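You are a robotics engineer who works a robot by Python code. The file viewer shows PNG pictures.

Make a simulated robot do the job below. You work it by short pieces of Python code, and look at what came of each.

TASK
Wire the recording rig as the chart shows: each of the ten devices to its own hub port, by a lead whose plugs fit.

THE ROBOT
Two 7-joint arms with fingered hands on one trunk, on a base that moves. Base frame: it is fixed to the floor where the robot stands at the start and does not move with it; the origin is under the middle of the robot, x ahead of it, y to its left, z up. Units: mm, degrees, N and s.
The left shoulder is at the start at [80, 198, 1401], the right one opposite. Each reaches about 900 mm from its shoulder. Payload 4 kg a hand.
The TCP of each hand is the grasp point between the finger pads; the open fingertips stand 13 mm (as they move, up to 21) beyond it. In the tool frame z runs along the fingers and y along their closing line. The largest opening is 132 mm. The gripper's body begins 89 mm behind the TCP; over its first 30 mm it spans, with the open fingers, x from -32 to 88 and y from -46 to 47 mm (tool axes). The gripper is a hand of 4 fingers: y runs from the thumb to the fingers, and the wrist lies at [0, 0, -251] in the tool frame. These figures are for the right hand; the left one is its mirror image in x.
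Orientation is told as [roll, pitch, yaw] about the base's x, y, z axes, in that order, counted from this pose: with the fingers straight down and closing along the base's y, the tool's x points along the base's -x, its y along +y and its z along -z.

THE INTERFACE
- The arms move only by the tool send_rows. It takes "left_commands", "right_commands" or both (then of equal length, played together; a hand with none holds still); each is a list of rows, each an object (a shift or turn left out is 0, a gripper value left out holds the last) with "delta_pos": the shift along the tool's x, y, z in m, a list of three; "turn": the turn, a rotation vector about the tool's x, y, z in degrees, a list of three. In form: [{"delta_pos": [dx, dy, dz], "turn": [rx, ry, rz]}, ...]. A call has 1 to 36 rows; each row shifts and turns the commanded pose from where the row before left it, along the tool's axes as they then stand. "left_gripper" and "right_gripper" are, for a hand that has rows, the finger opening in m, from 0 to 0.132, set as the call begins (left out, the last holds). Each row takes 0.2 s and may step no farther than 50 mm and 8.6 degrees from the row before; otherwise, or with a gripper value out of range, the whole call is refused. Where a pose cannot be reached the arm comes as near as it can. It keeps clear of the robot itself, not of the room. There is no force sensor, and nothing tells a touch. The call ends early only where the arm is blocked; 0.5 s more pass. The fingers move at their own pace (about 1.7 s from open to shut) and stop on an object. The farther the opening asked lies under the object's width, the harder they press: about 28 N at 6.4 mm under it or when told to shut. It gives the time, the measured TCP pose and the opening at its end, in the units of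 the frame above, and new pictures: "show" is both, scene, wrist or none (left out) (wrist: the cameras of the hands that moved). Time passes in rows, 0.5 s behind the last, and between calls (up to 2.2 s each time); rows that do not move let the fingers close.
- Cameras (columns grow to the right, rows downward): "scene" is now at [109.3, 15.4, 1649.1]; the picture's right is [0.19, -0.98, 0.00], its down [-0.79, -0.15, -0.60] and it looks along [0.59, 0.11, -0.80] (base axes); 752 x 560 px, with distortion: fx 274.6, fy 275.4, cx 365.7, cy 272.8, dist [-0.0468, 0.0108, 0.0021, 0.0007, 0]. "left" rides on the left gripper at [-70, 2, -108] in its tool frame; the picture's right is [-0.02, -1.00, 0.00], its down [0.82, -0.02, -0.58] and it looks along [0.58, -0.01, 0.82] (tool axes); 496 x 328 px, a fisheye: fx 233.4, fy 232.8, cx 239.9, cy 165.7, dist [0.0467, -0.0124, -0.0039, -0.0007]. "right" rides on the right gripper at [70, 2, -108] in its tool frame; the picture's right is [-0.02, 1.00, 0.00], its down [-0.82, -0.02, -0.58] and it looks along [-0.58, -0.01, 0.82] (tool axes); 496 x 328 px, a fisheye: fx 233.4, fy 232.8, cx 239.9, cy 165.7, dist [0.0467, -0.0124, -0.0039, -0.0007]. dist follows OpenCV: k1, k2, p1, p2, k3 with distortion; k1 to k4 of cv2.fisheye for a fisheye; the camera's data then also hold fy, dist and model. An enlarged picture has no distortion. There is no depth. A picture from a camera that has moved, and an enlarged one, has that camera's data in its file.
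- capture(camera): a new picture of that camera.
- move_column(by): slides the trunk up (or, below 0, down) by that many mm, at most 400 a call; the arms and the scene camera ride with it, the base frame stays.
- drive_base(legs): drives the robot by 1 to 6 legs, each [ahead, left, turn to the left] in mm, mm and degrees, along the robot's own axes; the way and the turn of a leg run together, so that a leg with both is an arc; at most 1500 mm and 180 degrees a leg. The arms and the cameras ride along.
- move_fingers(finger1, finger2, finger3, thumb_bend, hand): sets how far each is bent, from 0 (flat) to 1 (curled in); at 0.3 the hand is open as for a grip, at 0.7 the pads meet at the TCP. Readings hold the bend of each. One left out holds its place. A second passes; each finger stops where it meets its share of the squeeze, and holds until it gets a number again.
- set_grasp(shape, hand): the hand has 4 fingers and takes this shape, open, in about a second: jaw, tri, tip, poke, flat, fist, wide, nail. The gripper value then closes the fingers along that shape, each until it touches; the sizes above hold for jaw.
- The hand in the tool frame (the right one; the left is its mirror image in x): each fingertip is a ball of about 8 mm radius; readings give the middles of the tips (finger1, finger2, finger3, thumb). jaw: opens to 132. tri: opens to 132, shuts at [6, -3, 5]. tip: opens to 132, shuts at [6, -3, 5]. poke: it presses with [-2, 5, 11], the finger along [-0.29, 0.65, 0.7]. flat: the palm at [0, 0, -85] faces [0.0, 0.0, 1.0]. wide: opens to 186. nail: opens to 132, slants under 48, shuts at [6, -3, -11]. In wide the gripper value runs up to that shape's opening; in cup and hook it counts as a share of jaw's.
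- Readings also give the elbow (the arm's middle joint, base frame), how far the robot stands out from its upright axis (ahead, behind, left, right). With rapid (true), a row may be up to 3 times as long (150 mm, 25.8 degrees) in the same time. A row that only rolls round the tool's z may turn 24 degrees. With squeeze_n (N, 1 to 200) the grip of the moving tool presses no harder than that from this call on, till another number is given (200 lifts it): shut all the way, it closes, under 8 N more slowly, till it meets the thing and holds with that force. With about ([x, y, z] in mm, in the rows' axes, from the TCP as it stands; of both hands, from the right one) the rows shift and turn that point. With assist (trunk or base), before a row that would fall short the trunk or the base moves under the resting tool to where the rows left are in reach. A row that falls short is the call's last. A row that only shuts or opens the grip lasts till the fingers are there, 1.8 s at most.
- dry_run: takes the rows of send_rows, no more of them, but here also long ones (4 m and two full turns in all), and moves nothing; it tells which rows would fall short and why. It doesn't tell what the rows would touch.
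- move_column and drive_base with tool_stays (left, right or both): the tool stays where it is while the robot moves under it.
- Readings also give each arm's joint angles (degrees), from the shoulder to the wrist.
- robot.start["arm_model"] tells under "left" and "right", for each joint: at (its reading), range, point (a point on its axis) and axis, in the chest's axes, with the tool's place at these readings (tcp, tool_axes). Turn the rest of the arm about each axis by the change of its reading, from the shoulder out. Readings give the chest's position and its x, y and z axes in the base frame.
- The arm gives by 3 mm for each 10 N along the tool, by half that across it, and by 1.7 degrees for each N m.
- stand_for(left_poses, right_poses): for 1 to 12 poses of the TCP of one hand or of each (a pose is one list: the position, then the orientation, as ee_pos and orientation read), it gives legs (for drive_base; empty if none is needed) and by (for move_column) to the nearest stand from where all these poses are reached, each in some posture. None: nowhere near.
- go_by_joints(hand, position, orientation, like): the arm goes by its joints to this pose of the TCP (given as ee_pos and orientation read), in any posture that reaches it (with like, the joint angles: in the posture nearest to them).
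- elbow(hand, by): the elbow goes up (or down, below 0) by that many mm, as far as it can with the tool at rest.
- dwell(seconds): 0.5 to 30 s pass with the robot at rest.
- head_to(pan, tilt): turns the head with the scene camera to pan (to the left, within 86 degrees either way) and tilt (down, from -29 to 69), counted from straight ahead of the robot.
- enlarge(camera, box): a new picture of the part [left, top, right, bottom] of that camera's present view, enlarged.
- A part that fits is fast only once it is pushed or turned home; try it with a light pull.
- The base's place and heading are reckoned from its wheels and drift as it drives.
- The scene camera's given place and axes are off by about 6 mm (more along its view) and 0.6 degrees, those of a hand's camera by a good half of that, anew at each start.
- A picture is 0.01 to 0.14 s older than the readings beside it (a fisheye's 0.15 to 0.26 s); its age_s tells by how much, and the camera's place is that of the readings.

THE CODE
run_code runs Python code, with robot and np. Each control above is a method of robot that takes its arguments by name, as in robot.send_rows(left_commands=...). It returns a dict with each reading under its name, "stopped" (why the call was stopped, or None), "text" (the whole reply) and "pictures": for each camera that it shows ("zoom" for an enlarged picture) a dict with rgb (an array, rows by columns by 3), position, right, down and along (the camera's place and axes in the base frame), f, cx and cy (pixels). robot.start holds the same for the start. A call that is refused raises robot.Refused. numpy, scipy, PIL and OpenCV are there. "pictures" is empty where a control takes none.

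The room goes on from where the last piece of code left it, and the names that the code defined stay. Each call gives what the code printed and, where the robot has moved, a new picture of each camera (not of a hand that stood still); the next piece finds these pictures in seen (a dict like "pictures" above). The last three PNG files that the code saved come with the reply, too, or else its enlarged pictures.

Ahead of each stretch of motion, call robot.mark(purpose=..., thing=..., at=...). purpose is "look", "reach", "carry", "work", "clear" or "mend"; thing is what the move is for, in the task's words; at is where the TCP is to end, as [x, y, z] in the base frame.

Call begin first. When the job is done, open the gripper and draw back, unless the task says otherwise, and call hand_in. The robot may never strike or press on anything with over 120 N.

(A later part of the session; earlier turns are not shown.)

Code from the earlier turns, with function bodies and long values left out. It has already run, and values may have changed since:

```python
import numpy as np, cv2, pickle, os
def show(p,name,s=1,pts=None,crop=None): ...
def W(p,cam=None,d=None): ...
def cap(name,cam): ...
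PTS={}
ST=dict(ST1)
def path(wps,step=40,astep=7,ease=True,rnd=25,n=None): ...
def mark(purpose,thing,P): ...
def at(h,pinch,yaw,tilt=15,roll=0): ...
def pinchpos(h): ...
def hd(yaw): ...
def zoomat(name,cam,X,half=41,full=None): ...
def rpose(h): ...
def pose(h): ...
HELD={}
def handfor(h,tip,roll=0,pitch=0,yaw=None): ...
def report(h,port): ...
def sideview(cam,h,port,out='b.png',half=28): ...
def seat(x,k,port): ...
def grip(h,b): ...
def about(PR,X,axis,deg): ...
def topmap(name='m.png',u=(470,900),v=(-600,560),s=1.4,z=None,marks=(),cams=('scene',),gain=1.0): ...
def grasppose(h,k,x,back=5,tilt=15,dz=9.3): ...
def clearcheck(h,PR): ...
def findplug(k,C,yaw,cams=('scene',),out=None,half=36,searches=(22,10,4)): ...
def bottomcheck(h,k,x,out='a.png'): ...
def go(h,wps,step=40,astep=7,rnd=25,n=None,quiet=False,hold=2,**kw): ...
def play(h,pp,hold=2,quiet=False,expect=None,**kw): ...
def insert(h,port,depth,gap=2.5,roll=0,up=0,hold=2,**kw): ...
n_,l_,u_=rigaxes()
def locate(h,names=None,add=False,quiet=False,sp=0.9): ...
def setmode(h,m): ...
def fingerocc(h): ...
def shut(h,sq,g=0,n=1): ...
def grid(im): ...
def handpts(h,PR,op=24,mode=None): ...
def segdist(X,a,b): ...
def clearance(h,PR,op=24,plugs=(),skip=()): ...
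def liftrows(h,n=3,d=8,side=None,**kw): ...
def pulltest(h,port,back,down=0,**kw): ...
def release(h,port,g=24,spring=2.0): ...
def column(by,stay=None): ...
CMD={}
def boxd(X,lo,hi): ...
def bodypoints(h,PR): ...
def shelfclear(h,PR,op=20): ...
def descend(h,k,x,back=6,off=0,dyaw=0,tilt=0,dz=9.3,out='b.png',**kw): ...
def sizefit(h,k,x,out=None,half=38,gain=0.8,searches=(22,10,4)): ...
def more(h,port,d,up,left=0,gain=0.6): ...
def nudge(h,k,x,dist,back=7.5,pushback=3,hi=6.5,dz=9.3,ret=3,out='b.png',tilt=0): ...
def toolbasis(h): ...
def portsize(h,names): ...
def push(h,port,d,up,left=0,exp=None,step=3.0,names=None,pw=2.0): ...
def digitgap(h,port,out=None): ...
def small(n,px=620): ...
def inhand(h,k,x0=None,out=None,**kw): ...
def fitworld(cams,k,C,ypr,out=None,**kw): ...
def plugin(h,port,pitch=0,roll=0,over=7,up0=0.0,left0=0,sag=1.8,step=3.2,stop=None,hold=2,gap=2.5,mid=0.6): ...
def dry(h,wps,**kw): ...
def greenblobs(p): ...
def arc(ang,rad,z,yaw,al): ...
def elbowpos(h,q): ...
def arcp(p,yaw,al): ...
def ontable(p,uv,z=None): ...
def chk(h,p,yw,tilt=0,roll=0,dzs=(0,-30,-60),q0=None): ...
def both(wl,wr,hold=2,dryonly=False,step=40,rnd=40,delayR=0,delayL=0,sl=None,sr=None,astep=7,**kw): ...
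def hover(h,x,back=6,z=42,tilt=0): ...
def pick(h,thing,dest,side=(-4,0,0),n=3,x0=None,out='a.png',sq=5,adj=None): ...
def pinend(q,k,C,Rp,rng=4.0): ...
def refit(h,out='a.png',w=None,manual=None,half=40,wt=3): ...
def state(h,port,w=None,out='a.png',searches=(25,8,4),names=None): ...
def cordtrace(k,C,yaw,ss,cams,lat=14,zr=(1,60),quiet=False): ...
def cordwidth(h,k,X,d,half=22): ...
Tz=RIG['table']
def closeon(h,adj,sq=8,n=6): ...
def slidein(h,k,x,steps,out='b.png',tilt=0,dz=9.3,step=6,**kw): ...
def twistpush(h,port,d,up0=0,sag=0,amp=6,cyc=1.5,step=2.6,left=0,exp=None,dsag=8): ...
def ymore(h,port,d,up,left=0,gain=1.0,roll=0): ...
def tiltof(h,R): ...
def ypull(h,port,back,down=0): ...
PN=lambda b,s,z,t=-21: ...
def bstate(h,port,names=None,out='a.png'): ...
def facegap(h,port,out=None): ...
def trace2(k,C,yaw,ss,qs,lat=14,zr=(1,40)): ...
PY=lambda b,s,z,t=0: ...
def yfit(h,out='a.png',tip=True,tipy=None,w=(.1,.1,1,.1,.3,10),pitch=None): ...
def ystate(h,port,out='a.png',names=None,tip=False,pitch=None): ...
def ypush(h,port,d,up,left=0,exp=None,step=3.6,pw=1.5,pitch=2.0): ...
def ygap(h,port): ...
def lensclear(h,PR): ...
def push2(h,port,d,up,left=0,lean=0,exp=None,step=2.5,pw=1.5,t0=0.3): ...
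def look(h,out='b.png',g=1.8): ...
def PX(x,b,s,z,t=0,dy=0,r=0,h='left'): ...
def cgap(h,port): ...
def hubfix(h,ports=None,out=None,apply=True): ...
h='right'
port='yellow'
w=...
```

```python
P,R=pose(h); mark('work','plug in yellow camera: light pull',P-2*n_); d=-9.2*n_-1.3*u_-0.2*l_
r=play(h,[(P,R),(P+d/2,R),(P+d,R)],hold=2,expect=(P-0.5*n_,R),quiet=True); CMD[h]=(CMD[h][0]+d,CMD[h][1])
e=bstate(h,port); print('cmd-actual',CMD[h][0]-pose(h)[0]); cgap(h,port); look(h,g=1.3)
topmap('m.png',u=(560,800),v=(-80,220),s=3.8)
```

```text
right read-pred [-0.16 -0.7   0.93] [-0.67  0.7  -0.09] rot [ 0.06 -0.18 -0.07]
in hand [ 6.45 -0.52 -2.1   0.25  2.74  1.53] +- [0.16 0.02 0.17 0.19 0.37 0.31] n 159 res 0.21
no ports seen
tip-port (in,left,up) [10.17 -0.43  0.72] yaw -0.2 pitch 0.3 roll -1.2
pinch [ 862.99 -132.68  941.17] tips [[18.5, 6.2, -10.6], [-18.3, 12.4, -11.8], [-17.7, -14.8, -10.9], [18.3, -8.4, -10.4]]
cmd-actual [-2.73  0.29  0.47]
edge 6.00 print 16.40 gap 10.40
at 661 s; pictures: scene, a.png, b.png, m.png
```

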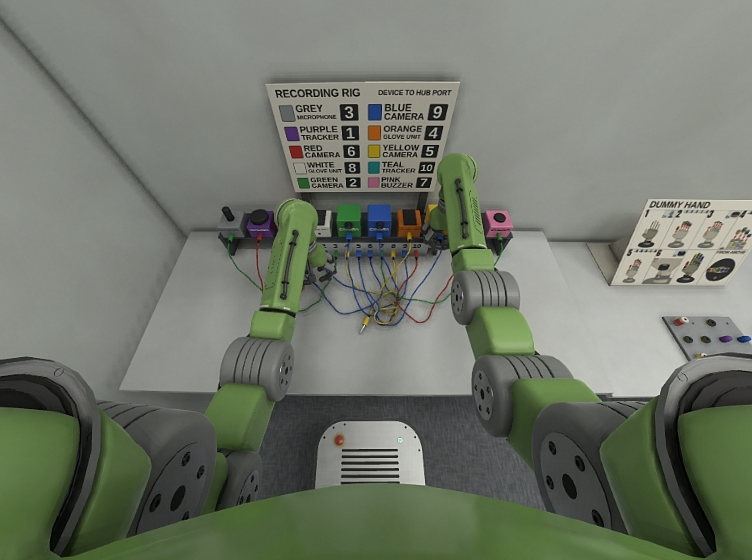

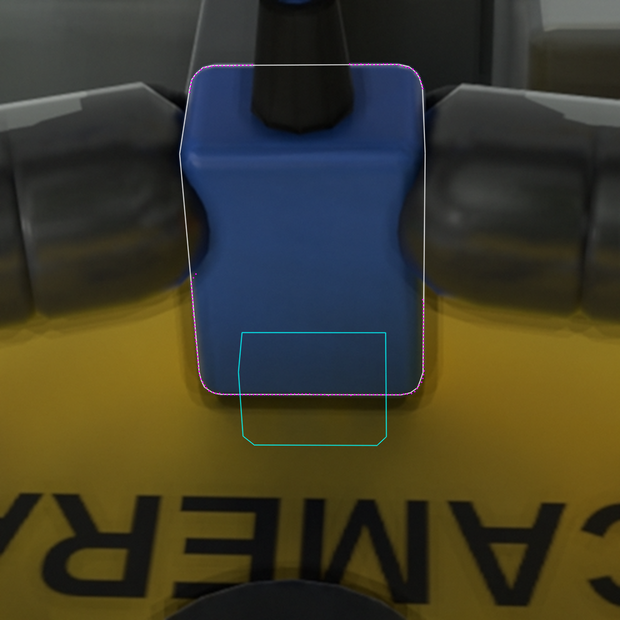

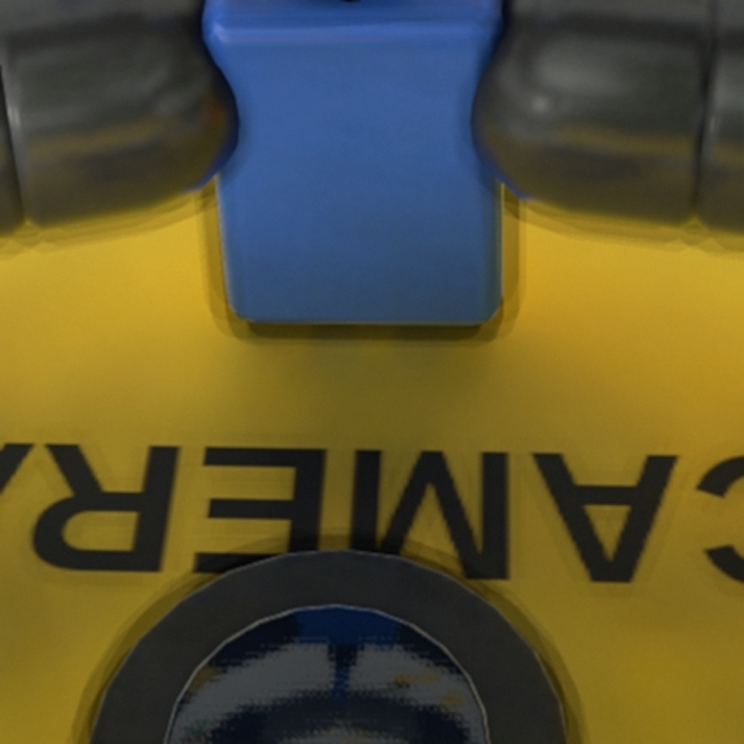

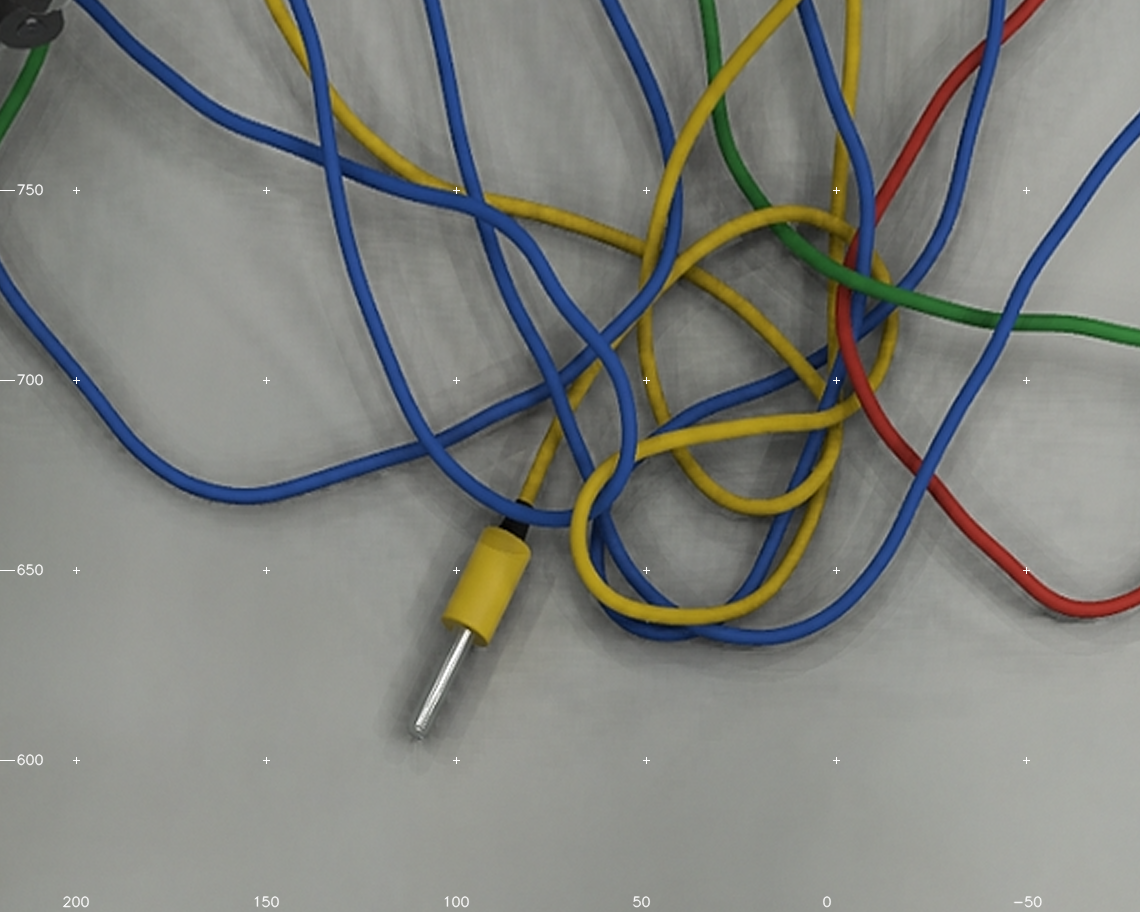

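```python
xa=findplug('Y',np.array([646,92,0.]),154,out='a.png',half=20)
p0=pinchpos('right')
wr=[at('right',p0+[-10,0,22],0,-1.5,-1),at('right',[760,-215,995],-5,0)]
wl=[at('left',[680,205,925],80,-6),PX(xa,-27,0,50,-22)]
pl,pr=both(wl,wr,sl=40,sr=24,rnd=30,astep=7.8,dryonly=True)
```

```text
plug [643.65  92.43 827.26 154.45   0.    -0.  ] n [49] res 0.48
rows 20 8
every row is in reach
left fingertips at the last pose, as now bent (base frame): [[626.0, 228.0, 883.0], [593.0, 236.0, 869.0], [584.0, 200.0, 869.0], [617.0, 192.0, 883.0]]
right fingertips at the last pose, as now bent (base frame): [[749.0, -64.0, 994.0], [784.0, -54.0, 996.0], [787.0, -81.0, 99
at 661 s; pictures: scene, a.png
```

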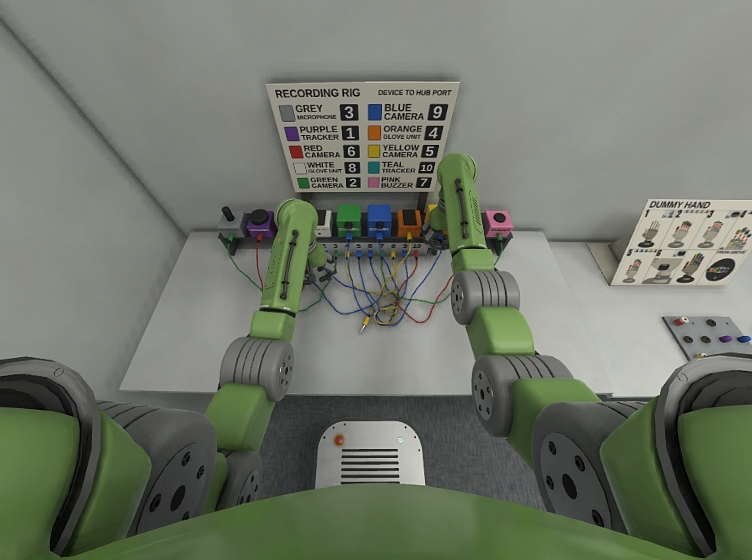

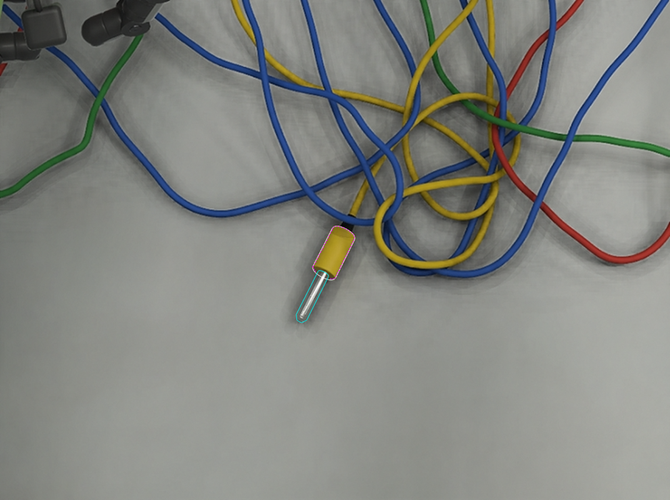

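```python
qS=W(zoomat('_knot','scene',np.array([665,80,835.]),30))
p0=release('right','yellow',g=27,spring=1.8)
wr[0]=at('right',p0+[-10,0,22],0,-1.5,-1)
mark('reach','yellow plug for the white glove unit',PX(xa,-27,0,9.3,-26)[0])
r=both(wl,wr,sl=40,sr=24,rnd=30,astep=7.8,gl=21,gr=27)
h='left'
y=fitworld([h],'Y',xa[:3],[xa[3],0,0],'a.png',searches=(40,22,10,6,4),w=(.02,.02,.3,.02,.1,100),half=44); print(y)
p=cap('l',h); show(p,'b.png',s=2)
```

```text
t 662.6 w 27.9 [[18.3, 22.1, -10.7], [-17.9, 21.4, -11.2], [-18.2, -22.8, -10.4], [17.9, -21.0, -10.9]]
rows 20 8
  left read-pred [ 0.21 -2.05  0.02] [ 0.23 -2.13 -1.7 ] rot [ 0.26 -0.01  0.11]
  right read-pred [ 0.13 -0.62  2.  ] [-1.8   0.34  1.83] rot [-0.09  0.4   0.27]
t 667.1 stopped None
left pinch [619.44 102.43 869.71] tilt 21.9 q [-29.9, -49.1, 80.4, 64.8, 23.8, -88.3, 120.6] tips [[17.5, 18.7, -10.9], [18.5, -17.9, -10.9]] bend [0.69, 0.69, 0.7, 0.54]
right pinch [ 759.52 -214.99  996.16] tilt 0.4 q [12.5, -2.0, 74.0, 41.0, 61.1, -149.3, -36.7] tips [[-17.9, 21.4, -11.2], [-18.2, -22.8, -10.4]] bend [0.67, 0.67, 0.67, 0.52]
plug [644.4   91.5  825.9  152.25   1.99   0.  ] n [204] res 0.28
[644.4   91.5  825.9  152.25   1.99   0.  ]
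at 667 s; pictures: scene, right, left, a.png, b.png
```

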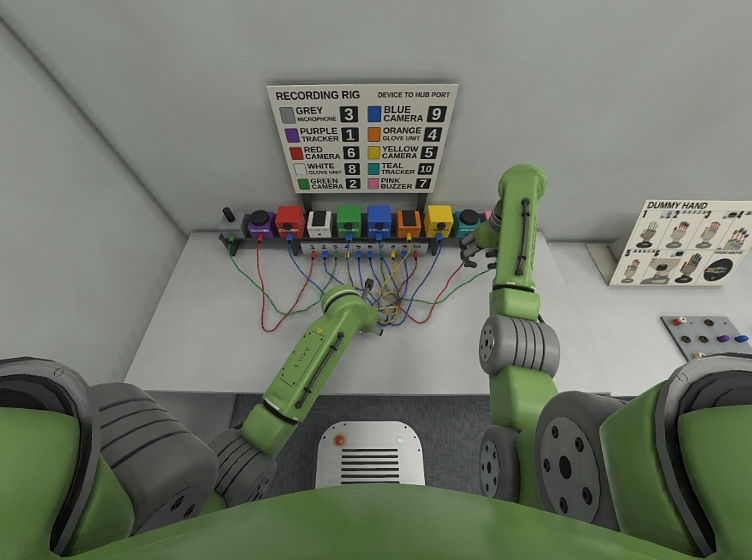

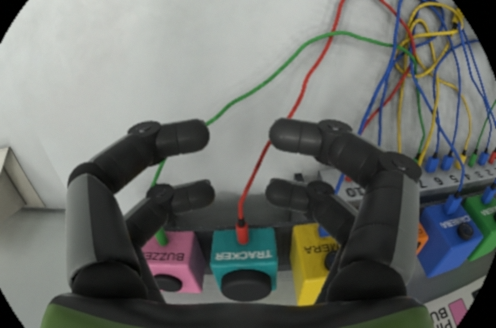

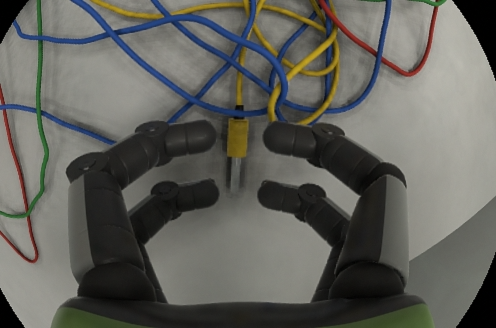

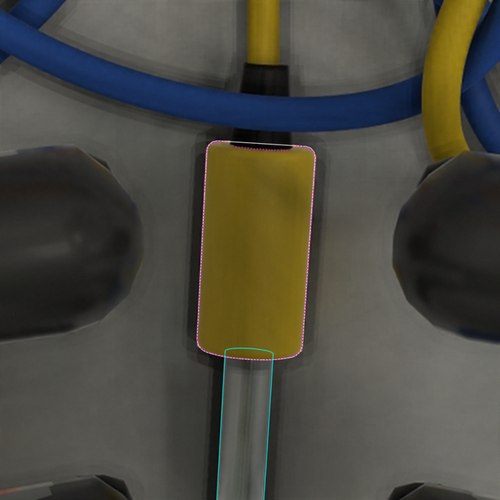

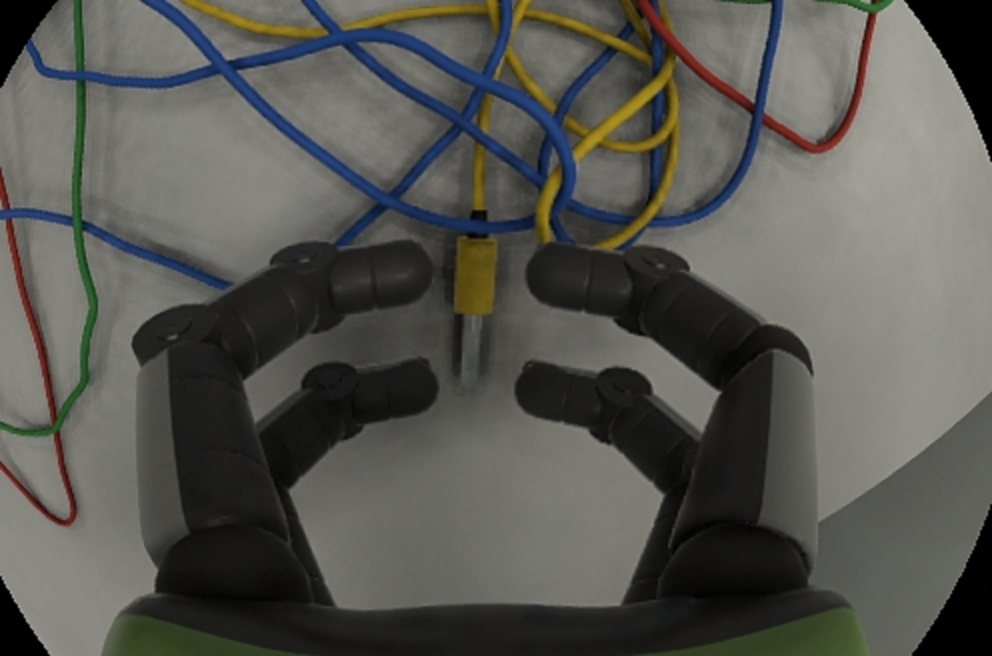

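```python
xa=sizefit(h,'Y',np.r_[y[:2],827.3,y[3],0,0],searches=(8,4),half=44)
r=go(h,[PX(xa,-26,0,22,-26),PX(xa,-26,0,9.4,-26)],step=11,astep=4,rnd=5,gl=14)
x2=findplug('Y',xa[:3],xa[3],cams=(h,),searches=(22,10,4),half=50,out='a.png')
d=pinchpos(h)-np.r_[x2[:2],Tz]; print('back,left,z',-d@hd(x2[3]),d@hd(x2[3]+90),d[2])
p=cap('l',h); show(p,'b.png',s=2)
```

```text
plug [644.35  91.48 825.78 152.28   0.     0.  ] n [204] res 0.36
height corr 1.19
plug [644.39  91.46 827.26 152.28   0.     0.  ] n [205] res 0.28
  left read-pred [-0.43  0.05 -0.45] [-1.3  -0.42 -1.  ] rot [-0.14  0.01  0.1 ]
t 669.0 stopped None
left pinch [620.88 103.42 829.29] tilt 26.1 q [-28.9, -48.5, 73.1, 65.5, 20.6, -75.4, 112.6] tips [[18.3, 15.5, -11.2], [18.1, -15.1, -11.1]] bend [0.71, 0.71, 0.71, 0.56]
plug [645.31  91.17 827.26 151.     0.     0.  ] n [197] res 0.44
back,left,z -27.304242561663475 1.1299708640426995 8.981257317844666
at 669 s; pictures: scene, left, a.png, b.png
```

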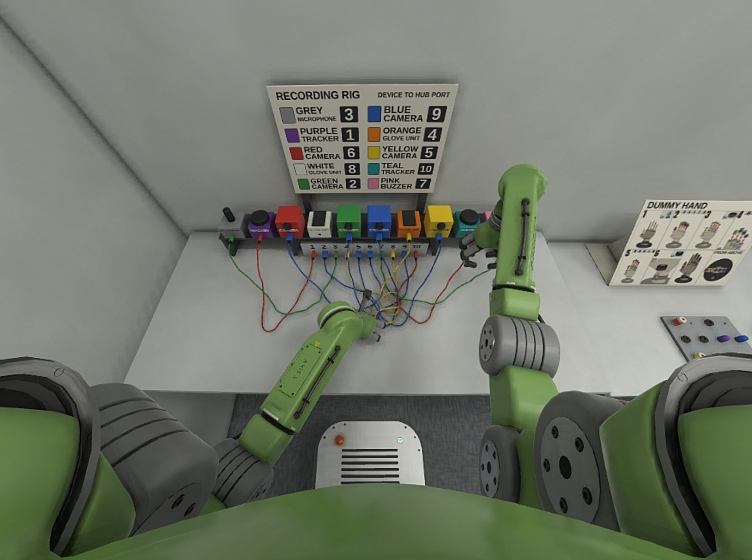

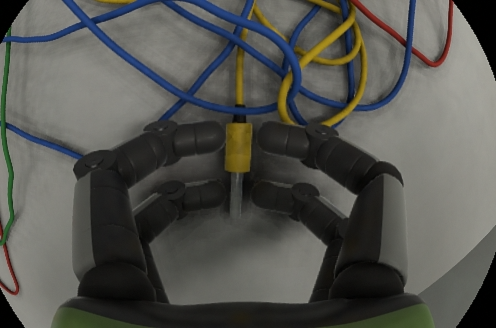

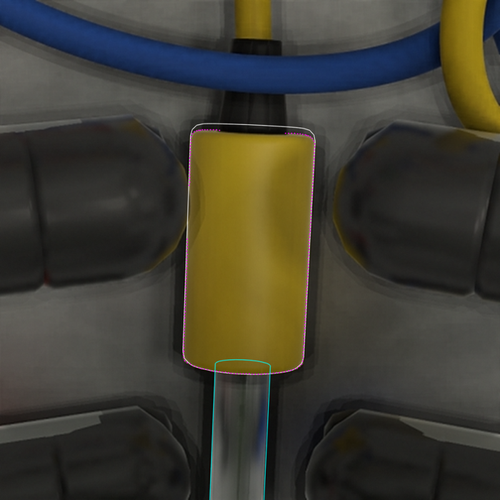

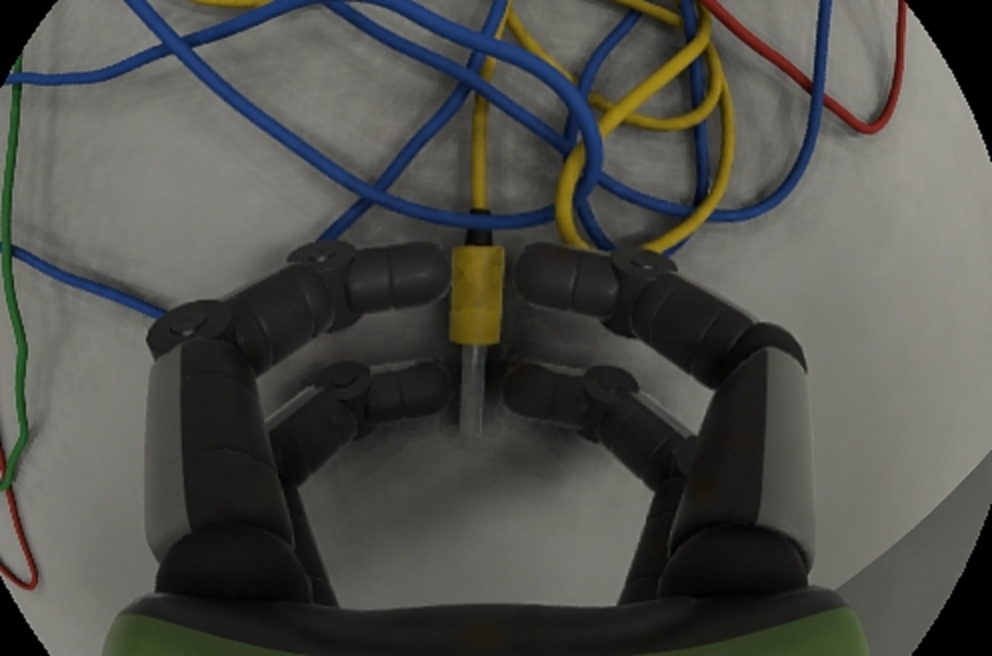

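```python
f=hd(x2[3]); lf=hd(x2[3]+90)
r=closeon(h,-0.9*lf-0.5*f,sq=8,n=5)
dest=np.array([598,185,Tz])+27*hd(112)+[0,0,9.6]
mark('carry','yellow plug for the white glove unit, out to a free spot',at(h,dest,112,-24)[0])
p0=pinchpos(h)
pp=path([pose(h),at(h,p0+12*f-1*lf+[0,0,2.5],150,-26),at(h,p0+32*f-18*lf+[0,0,4],139,-26)],step=10,astep=5,rnd=6)
r=play(h,pp,hold=1,squeeze_n=20,gl=0)
p=cap('l',h); show(p,'b.png',s=2); print(ST['left_fingertips'])
```

```text
w 0.0 [[-18.3, 4.8, -9.7], [18.8, 8.9, -12.9], [17.1, -9.5, -11.0], [-18.7, -4.7, -9.9]]
  left read-pred [ 0.74 -0.28 -0.83] [ 0.03 -0.25 -1.7 ] rot [-0.15  0.01  0.38]
t 672.4 stopped None
left pinch [602.59 134.99 832.63] tilt 26.1 q [-20.1, -54.7, 73.3, 71.4, 31.7, -77.5, 89.3] tips [[18.1, 8.4, -11.0], [18.1, -7.7, -11.0]] bend [0.75, 0.75, 0.74, 0.83]
[[-18.3, 4.9, -8.9], [18.1, 8.4, -11.0], [18.1, -7.7, -11.0], [-18.7, -4.7, -9.9]]
at 672 s; pictures: scene, left, b.png
```

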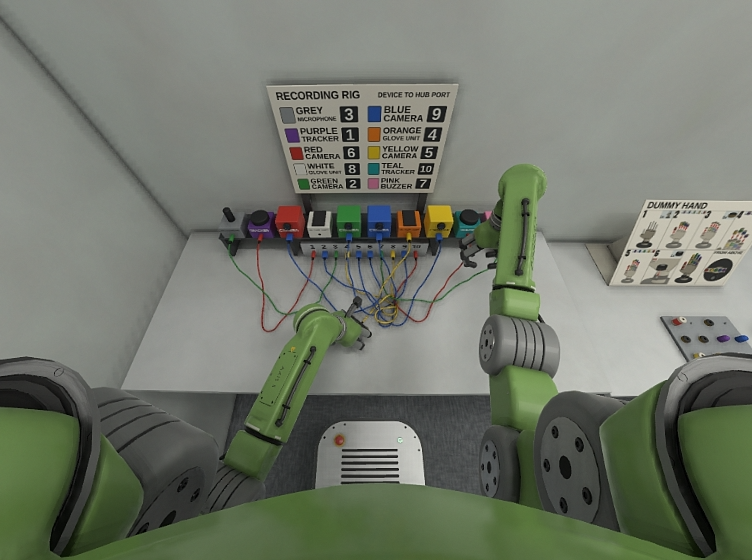

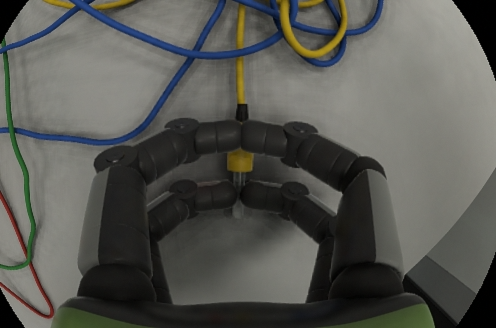

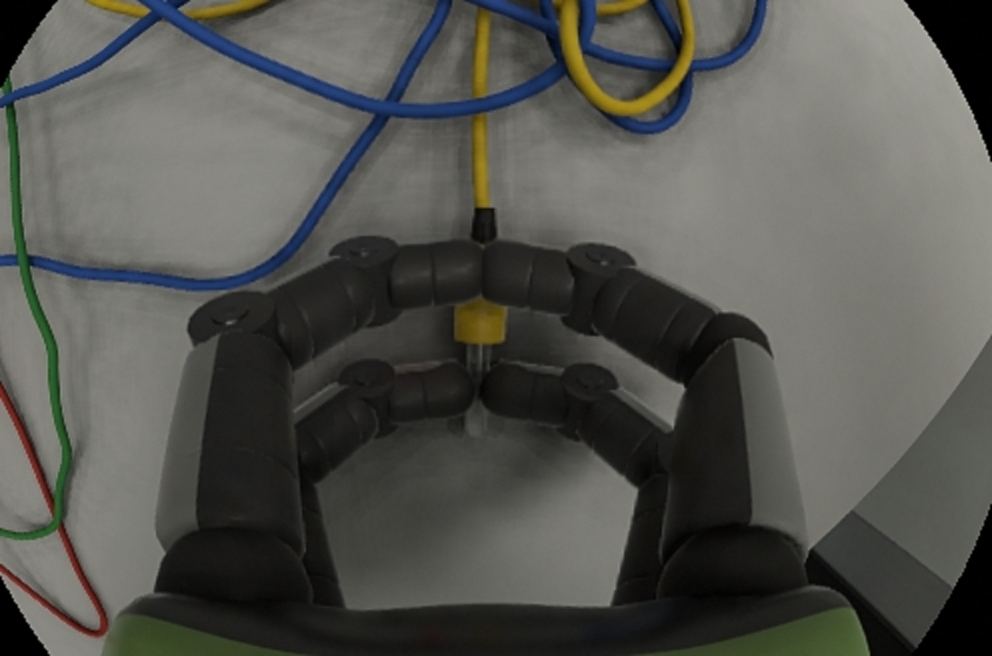

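```python
dest=np.array([603,160,Tz])+27*hd(120)+[0,0,9.8]
r=go(h,[at(h,dest+[2,-14,3],124,-26),at(h,dest,120,-26)],step=14,astep=6,rnd=5,hold=2)
mark('reach','yellow plug for the white glove unit, by its body',at(h,np.array([603,160,Tz+9.1])-7*hd(120),120,0)[0])
r=shut(h,24,g=22)
xa=findplug('Y',np.array([603,160,0.]),120,cams=(h,),searches=(50,22,10,4),half=50,out='a.png'); xa=sizefit(h,'Y',xa,searches=(8,4),half=50)
d=pinchpos(h)-np.r_[xa[:2],Tz]; print('back,left,z',-d@hd(xa[3]),d@hd(xa[3]+90),d[2])
p=cap('l',h); show(p,'b.png',s=2)
```

```text
left read-pred [ 1.32 -0.31  0.55] [-1.38 -0.38 -0.29] rot [ 0.16 -0.12 -0.15]
t 674.4 stopped None
left pinch [589.53 183.23 830.21] tilt 25.9 q [-5.0, -55.4, 72.7, 72.2, 48.0, -89.2, 58.1] tips [[18.1, 8.4, -11.0], [18.1, -7.7, -11.0]] bend [0.75, 0.74, 0.75, 0.83]
t 675.5 w 21.2 [[-18.1, 19.4, -11.7], [17.7, 19.1, -11.1], [18.8, -18.6, -11.1], [-17.9, -18.3, -10.4]]
plug [603.   160.   827.26 120.     0.     0.  ] n [0] res nan
plug [603.   160.   827.26 120.     0.     0.  ] n [0] res nan
height corr 0.00
plug [603.   160.   827.26 120.     0.     0.  ] n [0] res nan
back,left,z -26.855280149101823 0.047974751027731605 9.894590373231267
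at 676 s; pictures: scene, left, a.png, b.png
```

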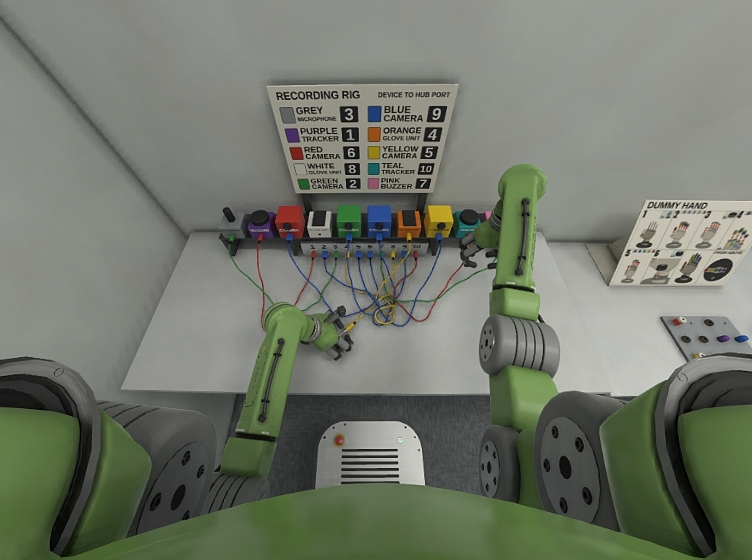

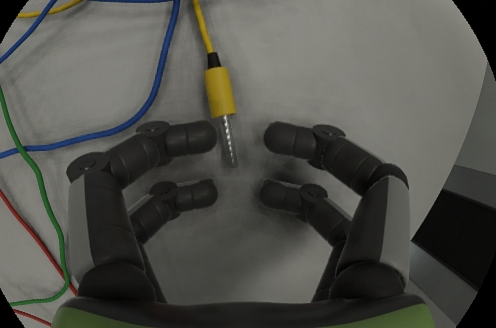

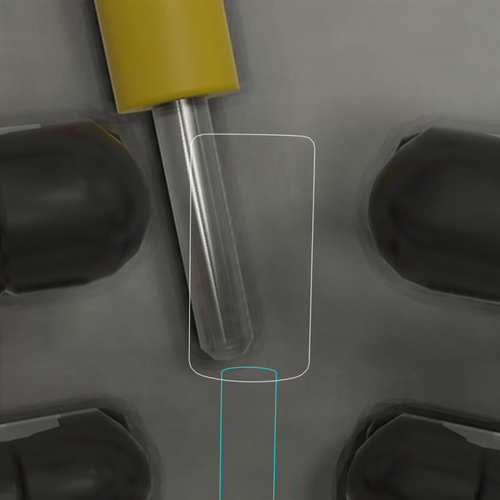

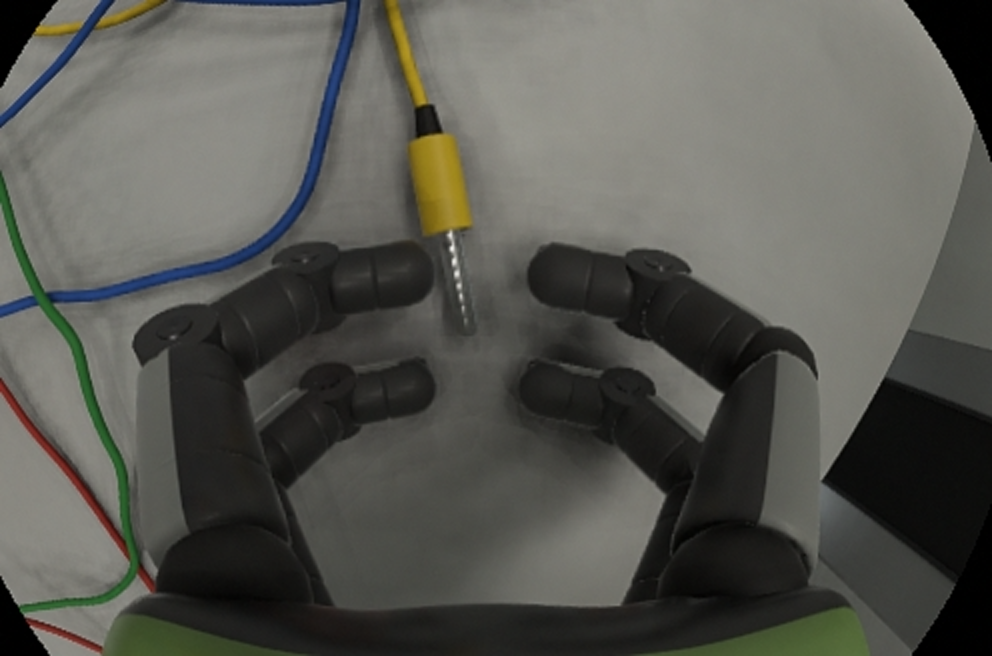

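```python
xa=findplug('Y',np.array([626,137,0.]),130,cams=(h,),searches=(50,22,10,4),half=50,out='a.png')
y=fitworld([h],'Y',xa[:3],[xa[3],0,0],None,searches=(10,6,4),w=(.02,.02,.3,.02,.1,100),half=50)
topmap('m.png',u=(560,800),v=(-80,220),s=3.8)
topmap('b.png',u=(580,720),v=(50,200),s=5,cams=(h,),gain=1.3)
```

```text
plug [627.02 140.23 827.26 132.03   0.    -0.  ] n [190] res 0.70
plug [627.54 139.76 825.13 131.88  -3.01   0.  ] n [224] res 0.29
at 676 s; pictures: a.png, m.png, b.png
```

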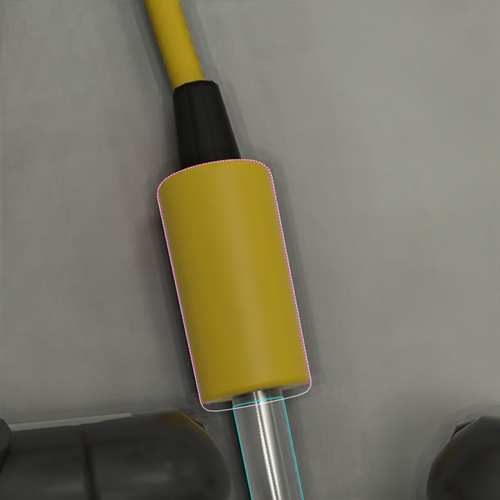

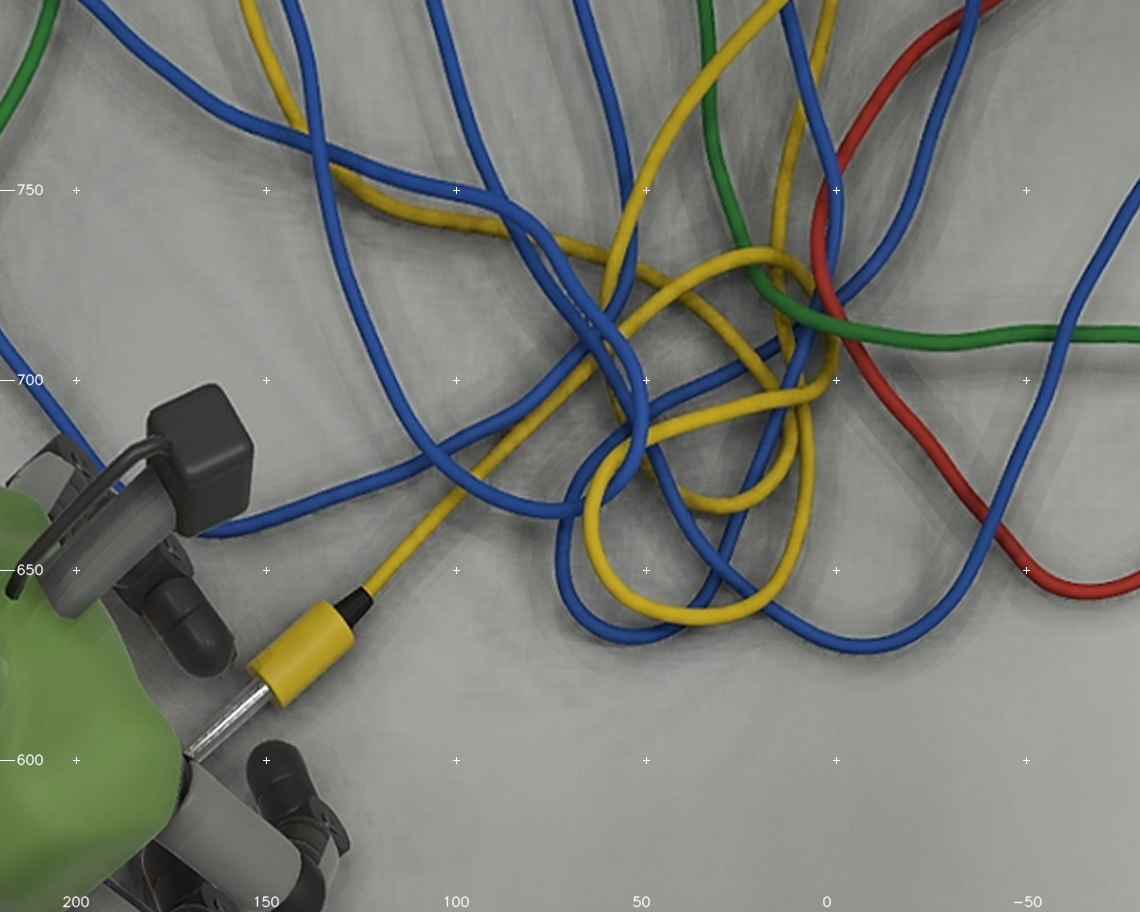

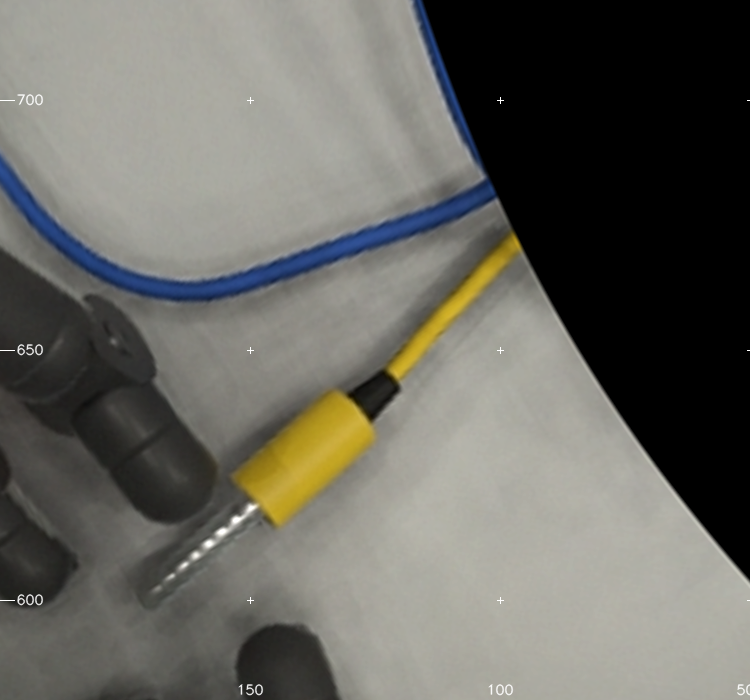

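```python
p0=pinchpos(h)
mark('reach','yellow plug for the white glove unit, by its body',PX(xa,6,0,9.1)[0])
r=go(h,[at(h,p0+[6,-8,14],123,-19),PX(xa,6,0,25,-1)],step=14,astep=6.5,rnd=8)
y=fitworld([h],'Y',xa[:3],[xa[3],-3,0],'a.png',searches=(30,14,6,4),w=(.02,.02,.3,.02,.1,100),half=44)
d=pinchpos(h)-np.r_[y[:2],Tz]; print('back,left,z',-d@hd(y[3]),d@hd(y[3]+90),d[2], 'reading z',rpose(h)[0][2]-pose(h)[0][2])
p=cap('l',h); show(p,'b.png',s=2)
```

```text
left read-pred [-0.17  1.1  -1.13] [ 0.46  1.24 -0.38] rot [-0.06  0.04 -0.2 ]
t 677.6 stopped None
left pinch [631.17 136.44 844.91] tilt 1.0 q [-24.2, -28.5, 79.1, 41.6, 36.4, -111.0, 102.2] tips [[17.5, 19.1, -10.2], [18.8, -18.6, -11.1]] bend [0.69, 0.69, 0.69, 0.53]
plug [626.35 141.06 825.35 132.    -0.64  -0.  ] n [192] res 0.11
back,left,z 6.658568061271417 -0.4880889734678233 24.597598348125985 reading z -0.7321356274705977
at 678 s; pictures: scene, left, a.png, b.png
```

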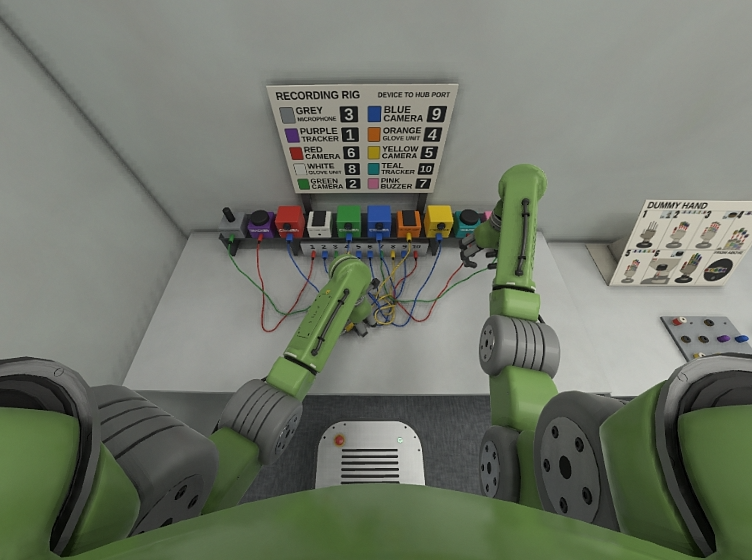

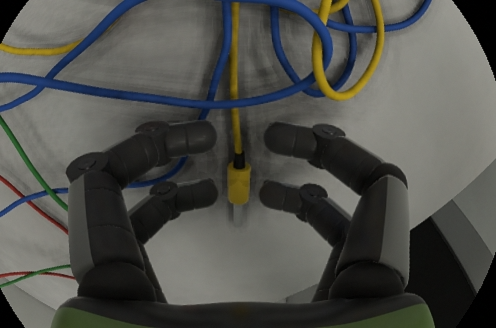

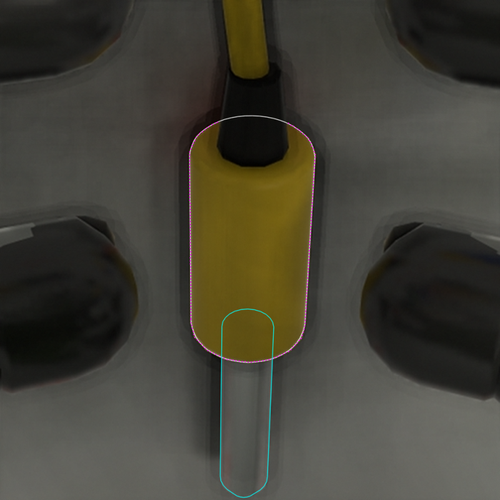

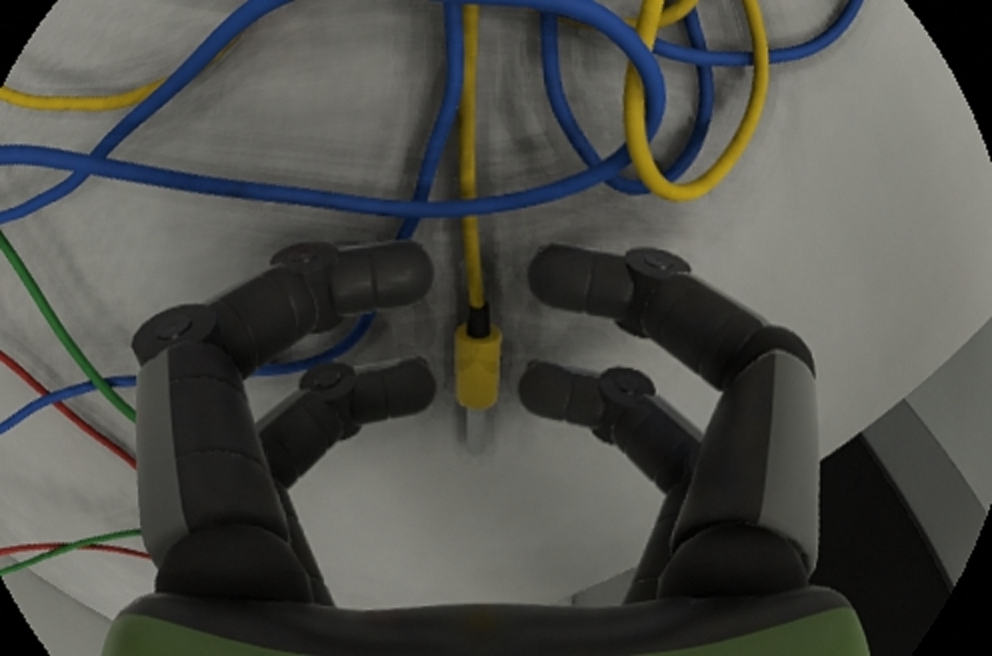

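```python
xa=sizefit(h,'Y',np.r_[y[:2],827.3,y[3],0,0],searches=(8,4),half=44,gain=0.7)
r=go(h,[PX(xa,6.6,0.3,9.2)],step=7,hold=2)
x=bottomcheck(h,'Y',xa,out='a.png')
p=cap('l',h); show(p,'b.png',s=2)
```

```text
plug [626.25 141.17 825.12 131.97  -0.    -0.  ] n [193] res 0.19
height corr 1.50
plug [626.63 140.77 827.26 131.99  -0.     0.  ] n [193] res 0.25
  left read-pred [ 0.37  0.94 -0.71] [-0.29 -0.92  0.09] rot [-0.05 -0.07 -0.06]
t 678.9 stopped None
left pinch [630.84 135.69 829.34] tilt 0.1 q [-24.6, -26.2, 76.3, 39.8, 35.0, -109.0, 101.7] tips [[17.5, 19.1, -10.2], [18.8, -18.6, -11.1]] bend [0.7, 0.69, 0.69, 0.53]
expected [ 6.6  -0.26 -2.07]
in hand [ 7.31 -0.65 -3.82 -0.43 -0.42 -0.  ] +- [0.12 0.01 0.13 0.06 0.28 0.1 ] n 220 res 0.18
at 679 s; pictures: scene, left, a.png, b.png
```

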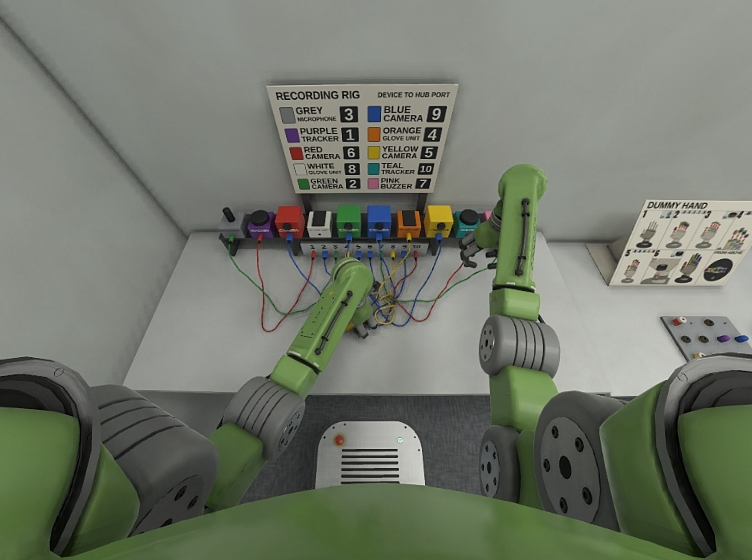

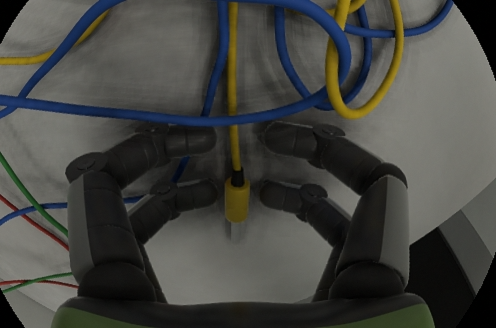

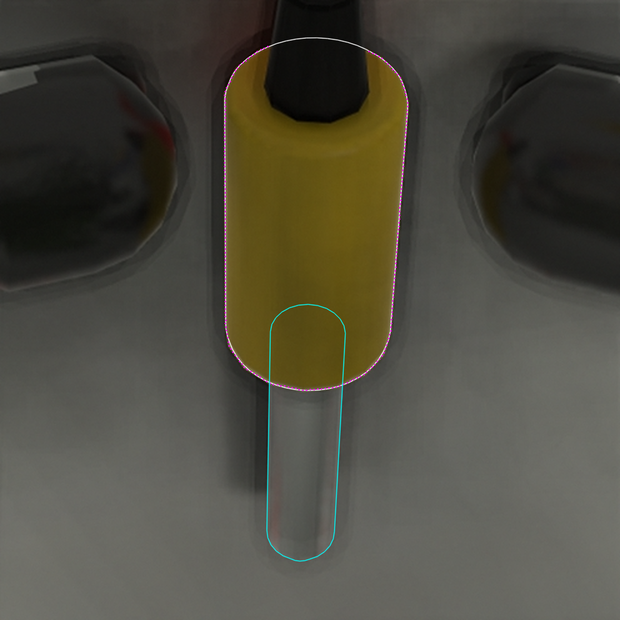

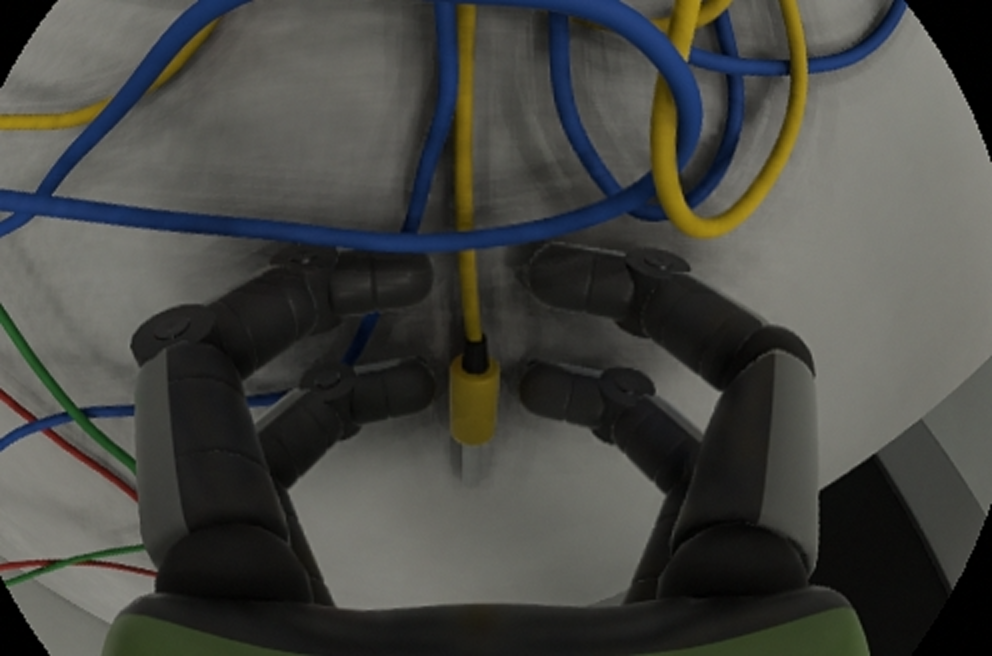

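```python
f=hd(xa[3]); lf=hd(xa[3]+90); port='white'
dest=at(h,PTS[port]-20*n_+[0,0,2],0,0)[0]
HELD[h]=('Y',np.array([7.0,-0.6,-3.6,-0.4,0,0]))
x=pick(h,'yellow plug for the white glove unit',dest,side=7*f-3*lf,n=2,adj=-0.5*lf+np.array([0,0,-1.1]),x0=np.array([7.3,0,-2.2,0,1,0.]))
x=yfit(h,out='a.png',tip=False)
p=cap('l',h); show(p,'b.png',s=2)
```

```text
w 3.0 [[-18.9, 10.0, -12.6], [17.6, 13.2, -9.7], [18.8, -13.8, -11.2], [-18.9, -5.7, -10.3]]
  left read-pred [-0.66  1.63 -2.76] [-0.73 -0.01 -2.17] rot [ 0.03  0.09 -0.03]
t 681.9 w 1.6 [[-17.9, 8.4, -11.7], [19.0, 11.2, -11.9], [18.5, -11.4, -11.8], [-17.7, -5.7, -11.2]]
in hand [ 7.06  0.26 -2.34 -0.23  1.52 -0.  ] +- [0.32 0.02 0.34 0.1  0.66 0.1 ] n 120 res 0.24
in hand [ 7.26  0.46 -2.23 -0.2   2.19 -0.  ] +- [0.3  0.02 0.33 0.1  0.64 0.1 ] n 120 res 0.24
at 682 s; pictures: scene, left, a.png, b.png
```

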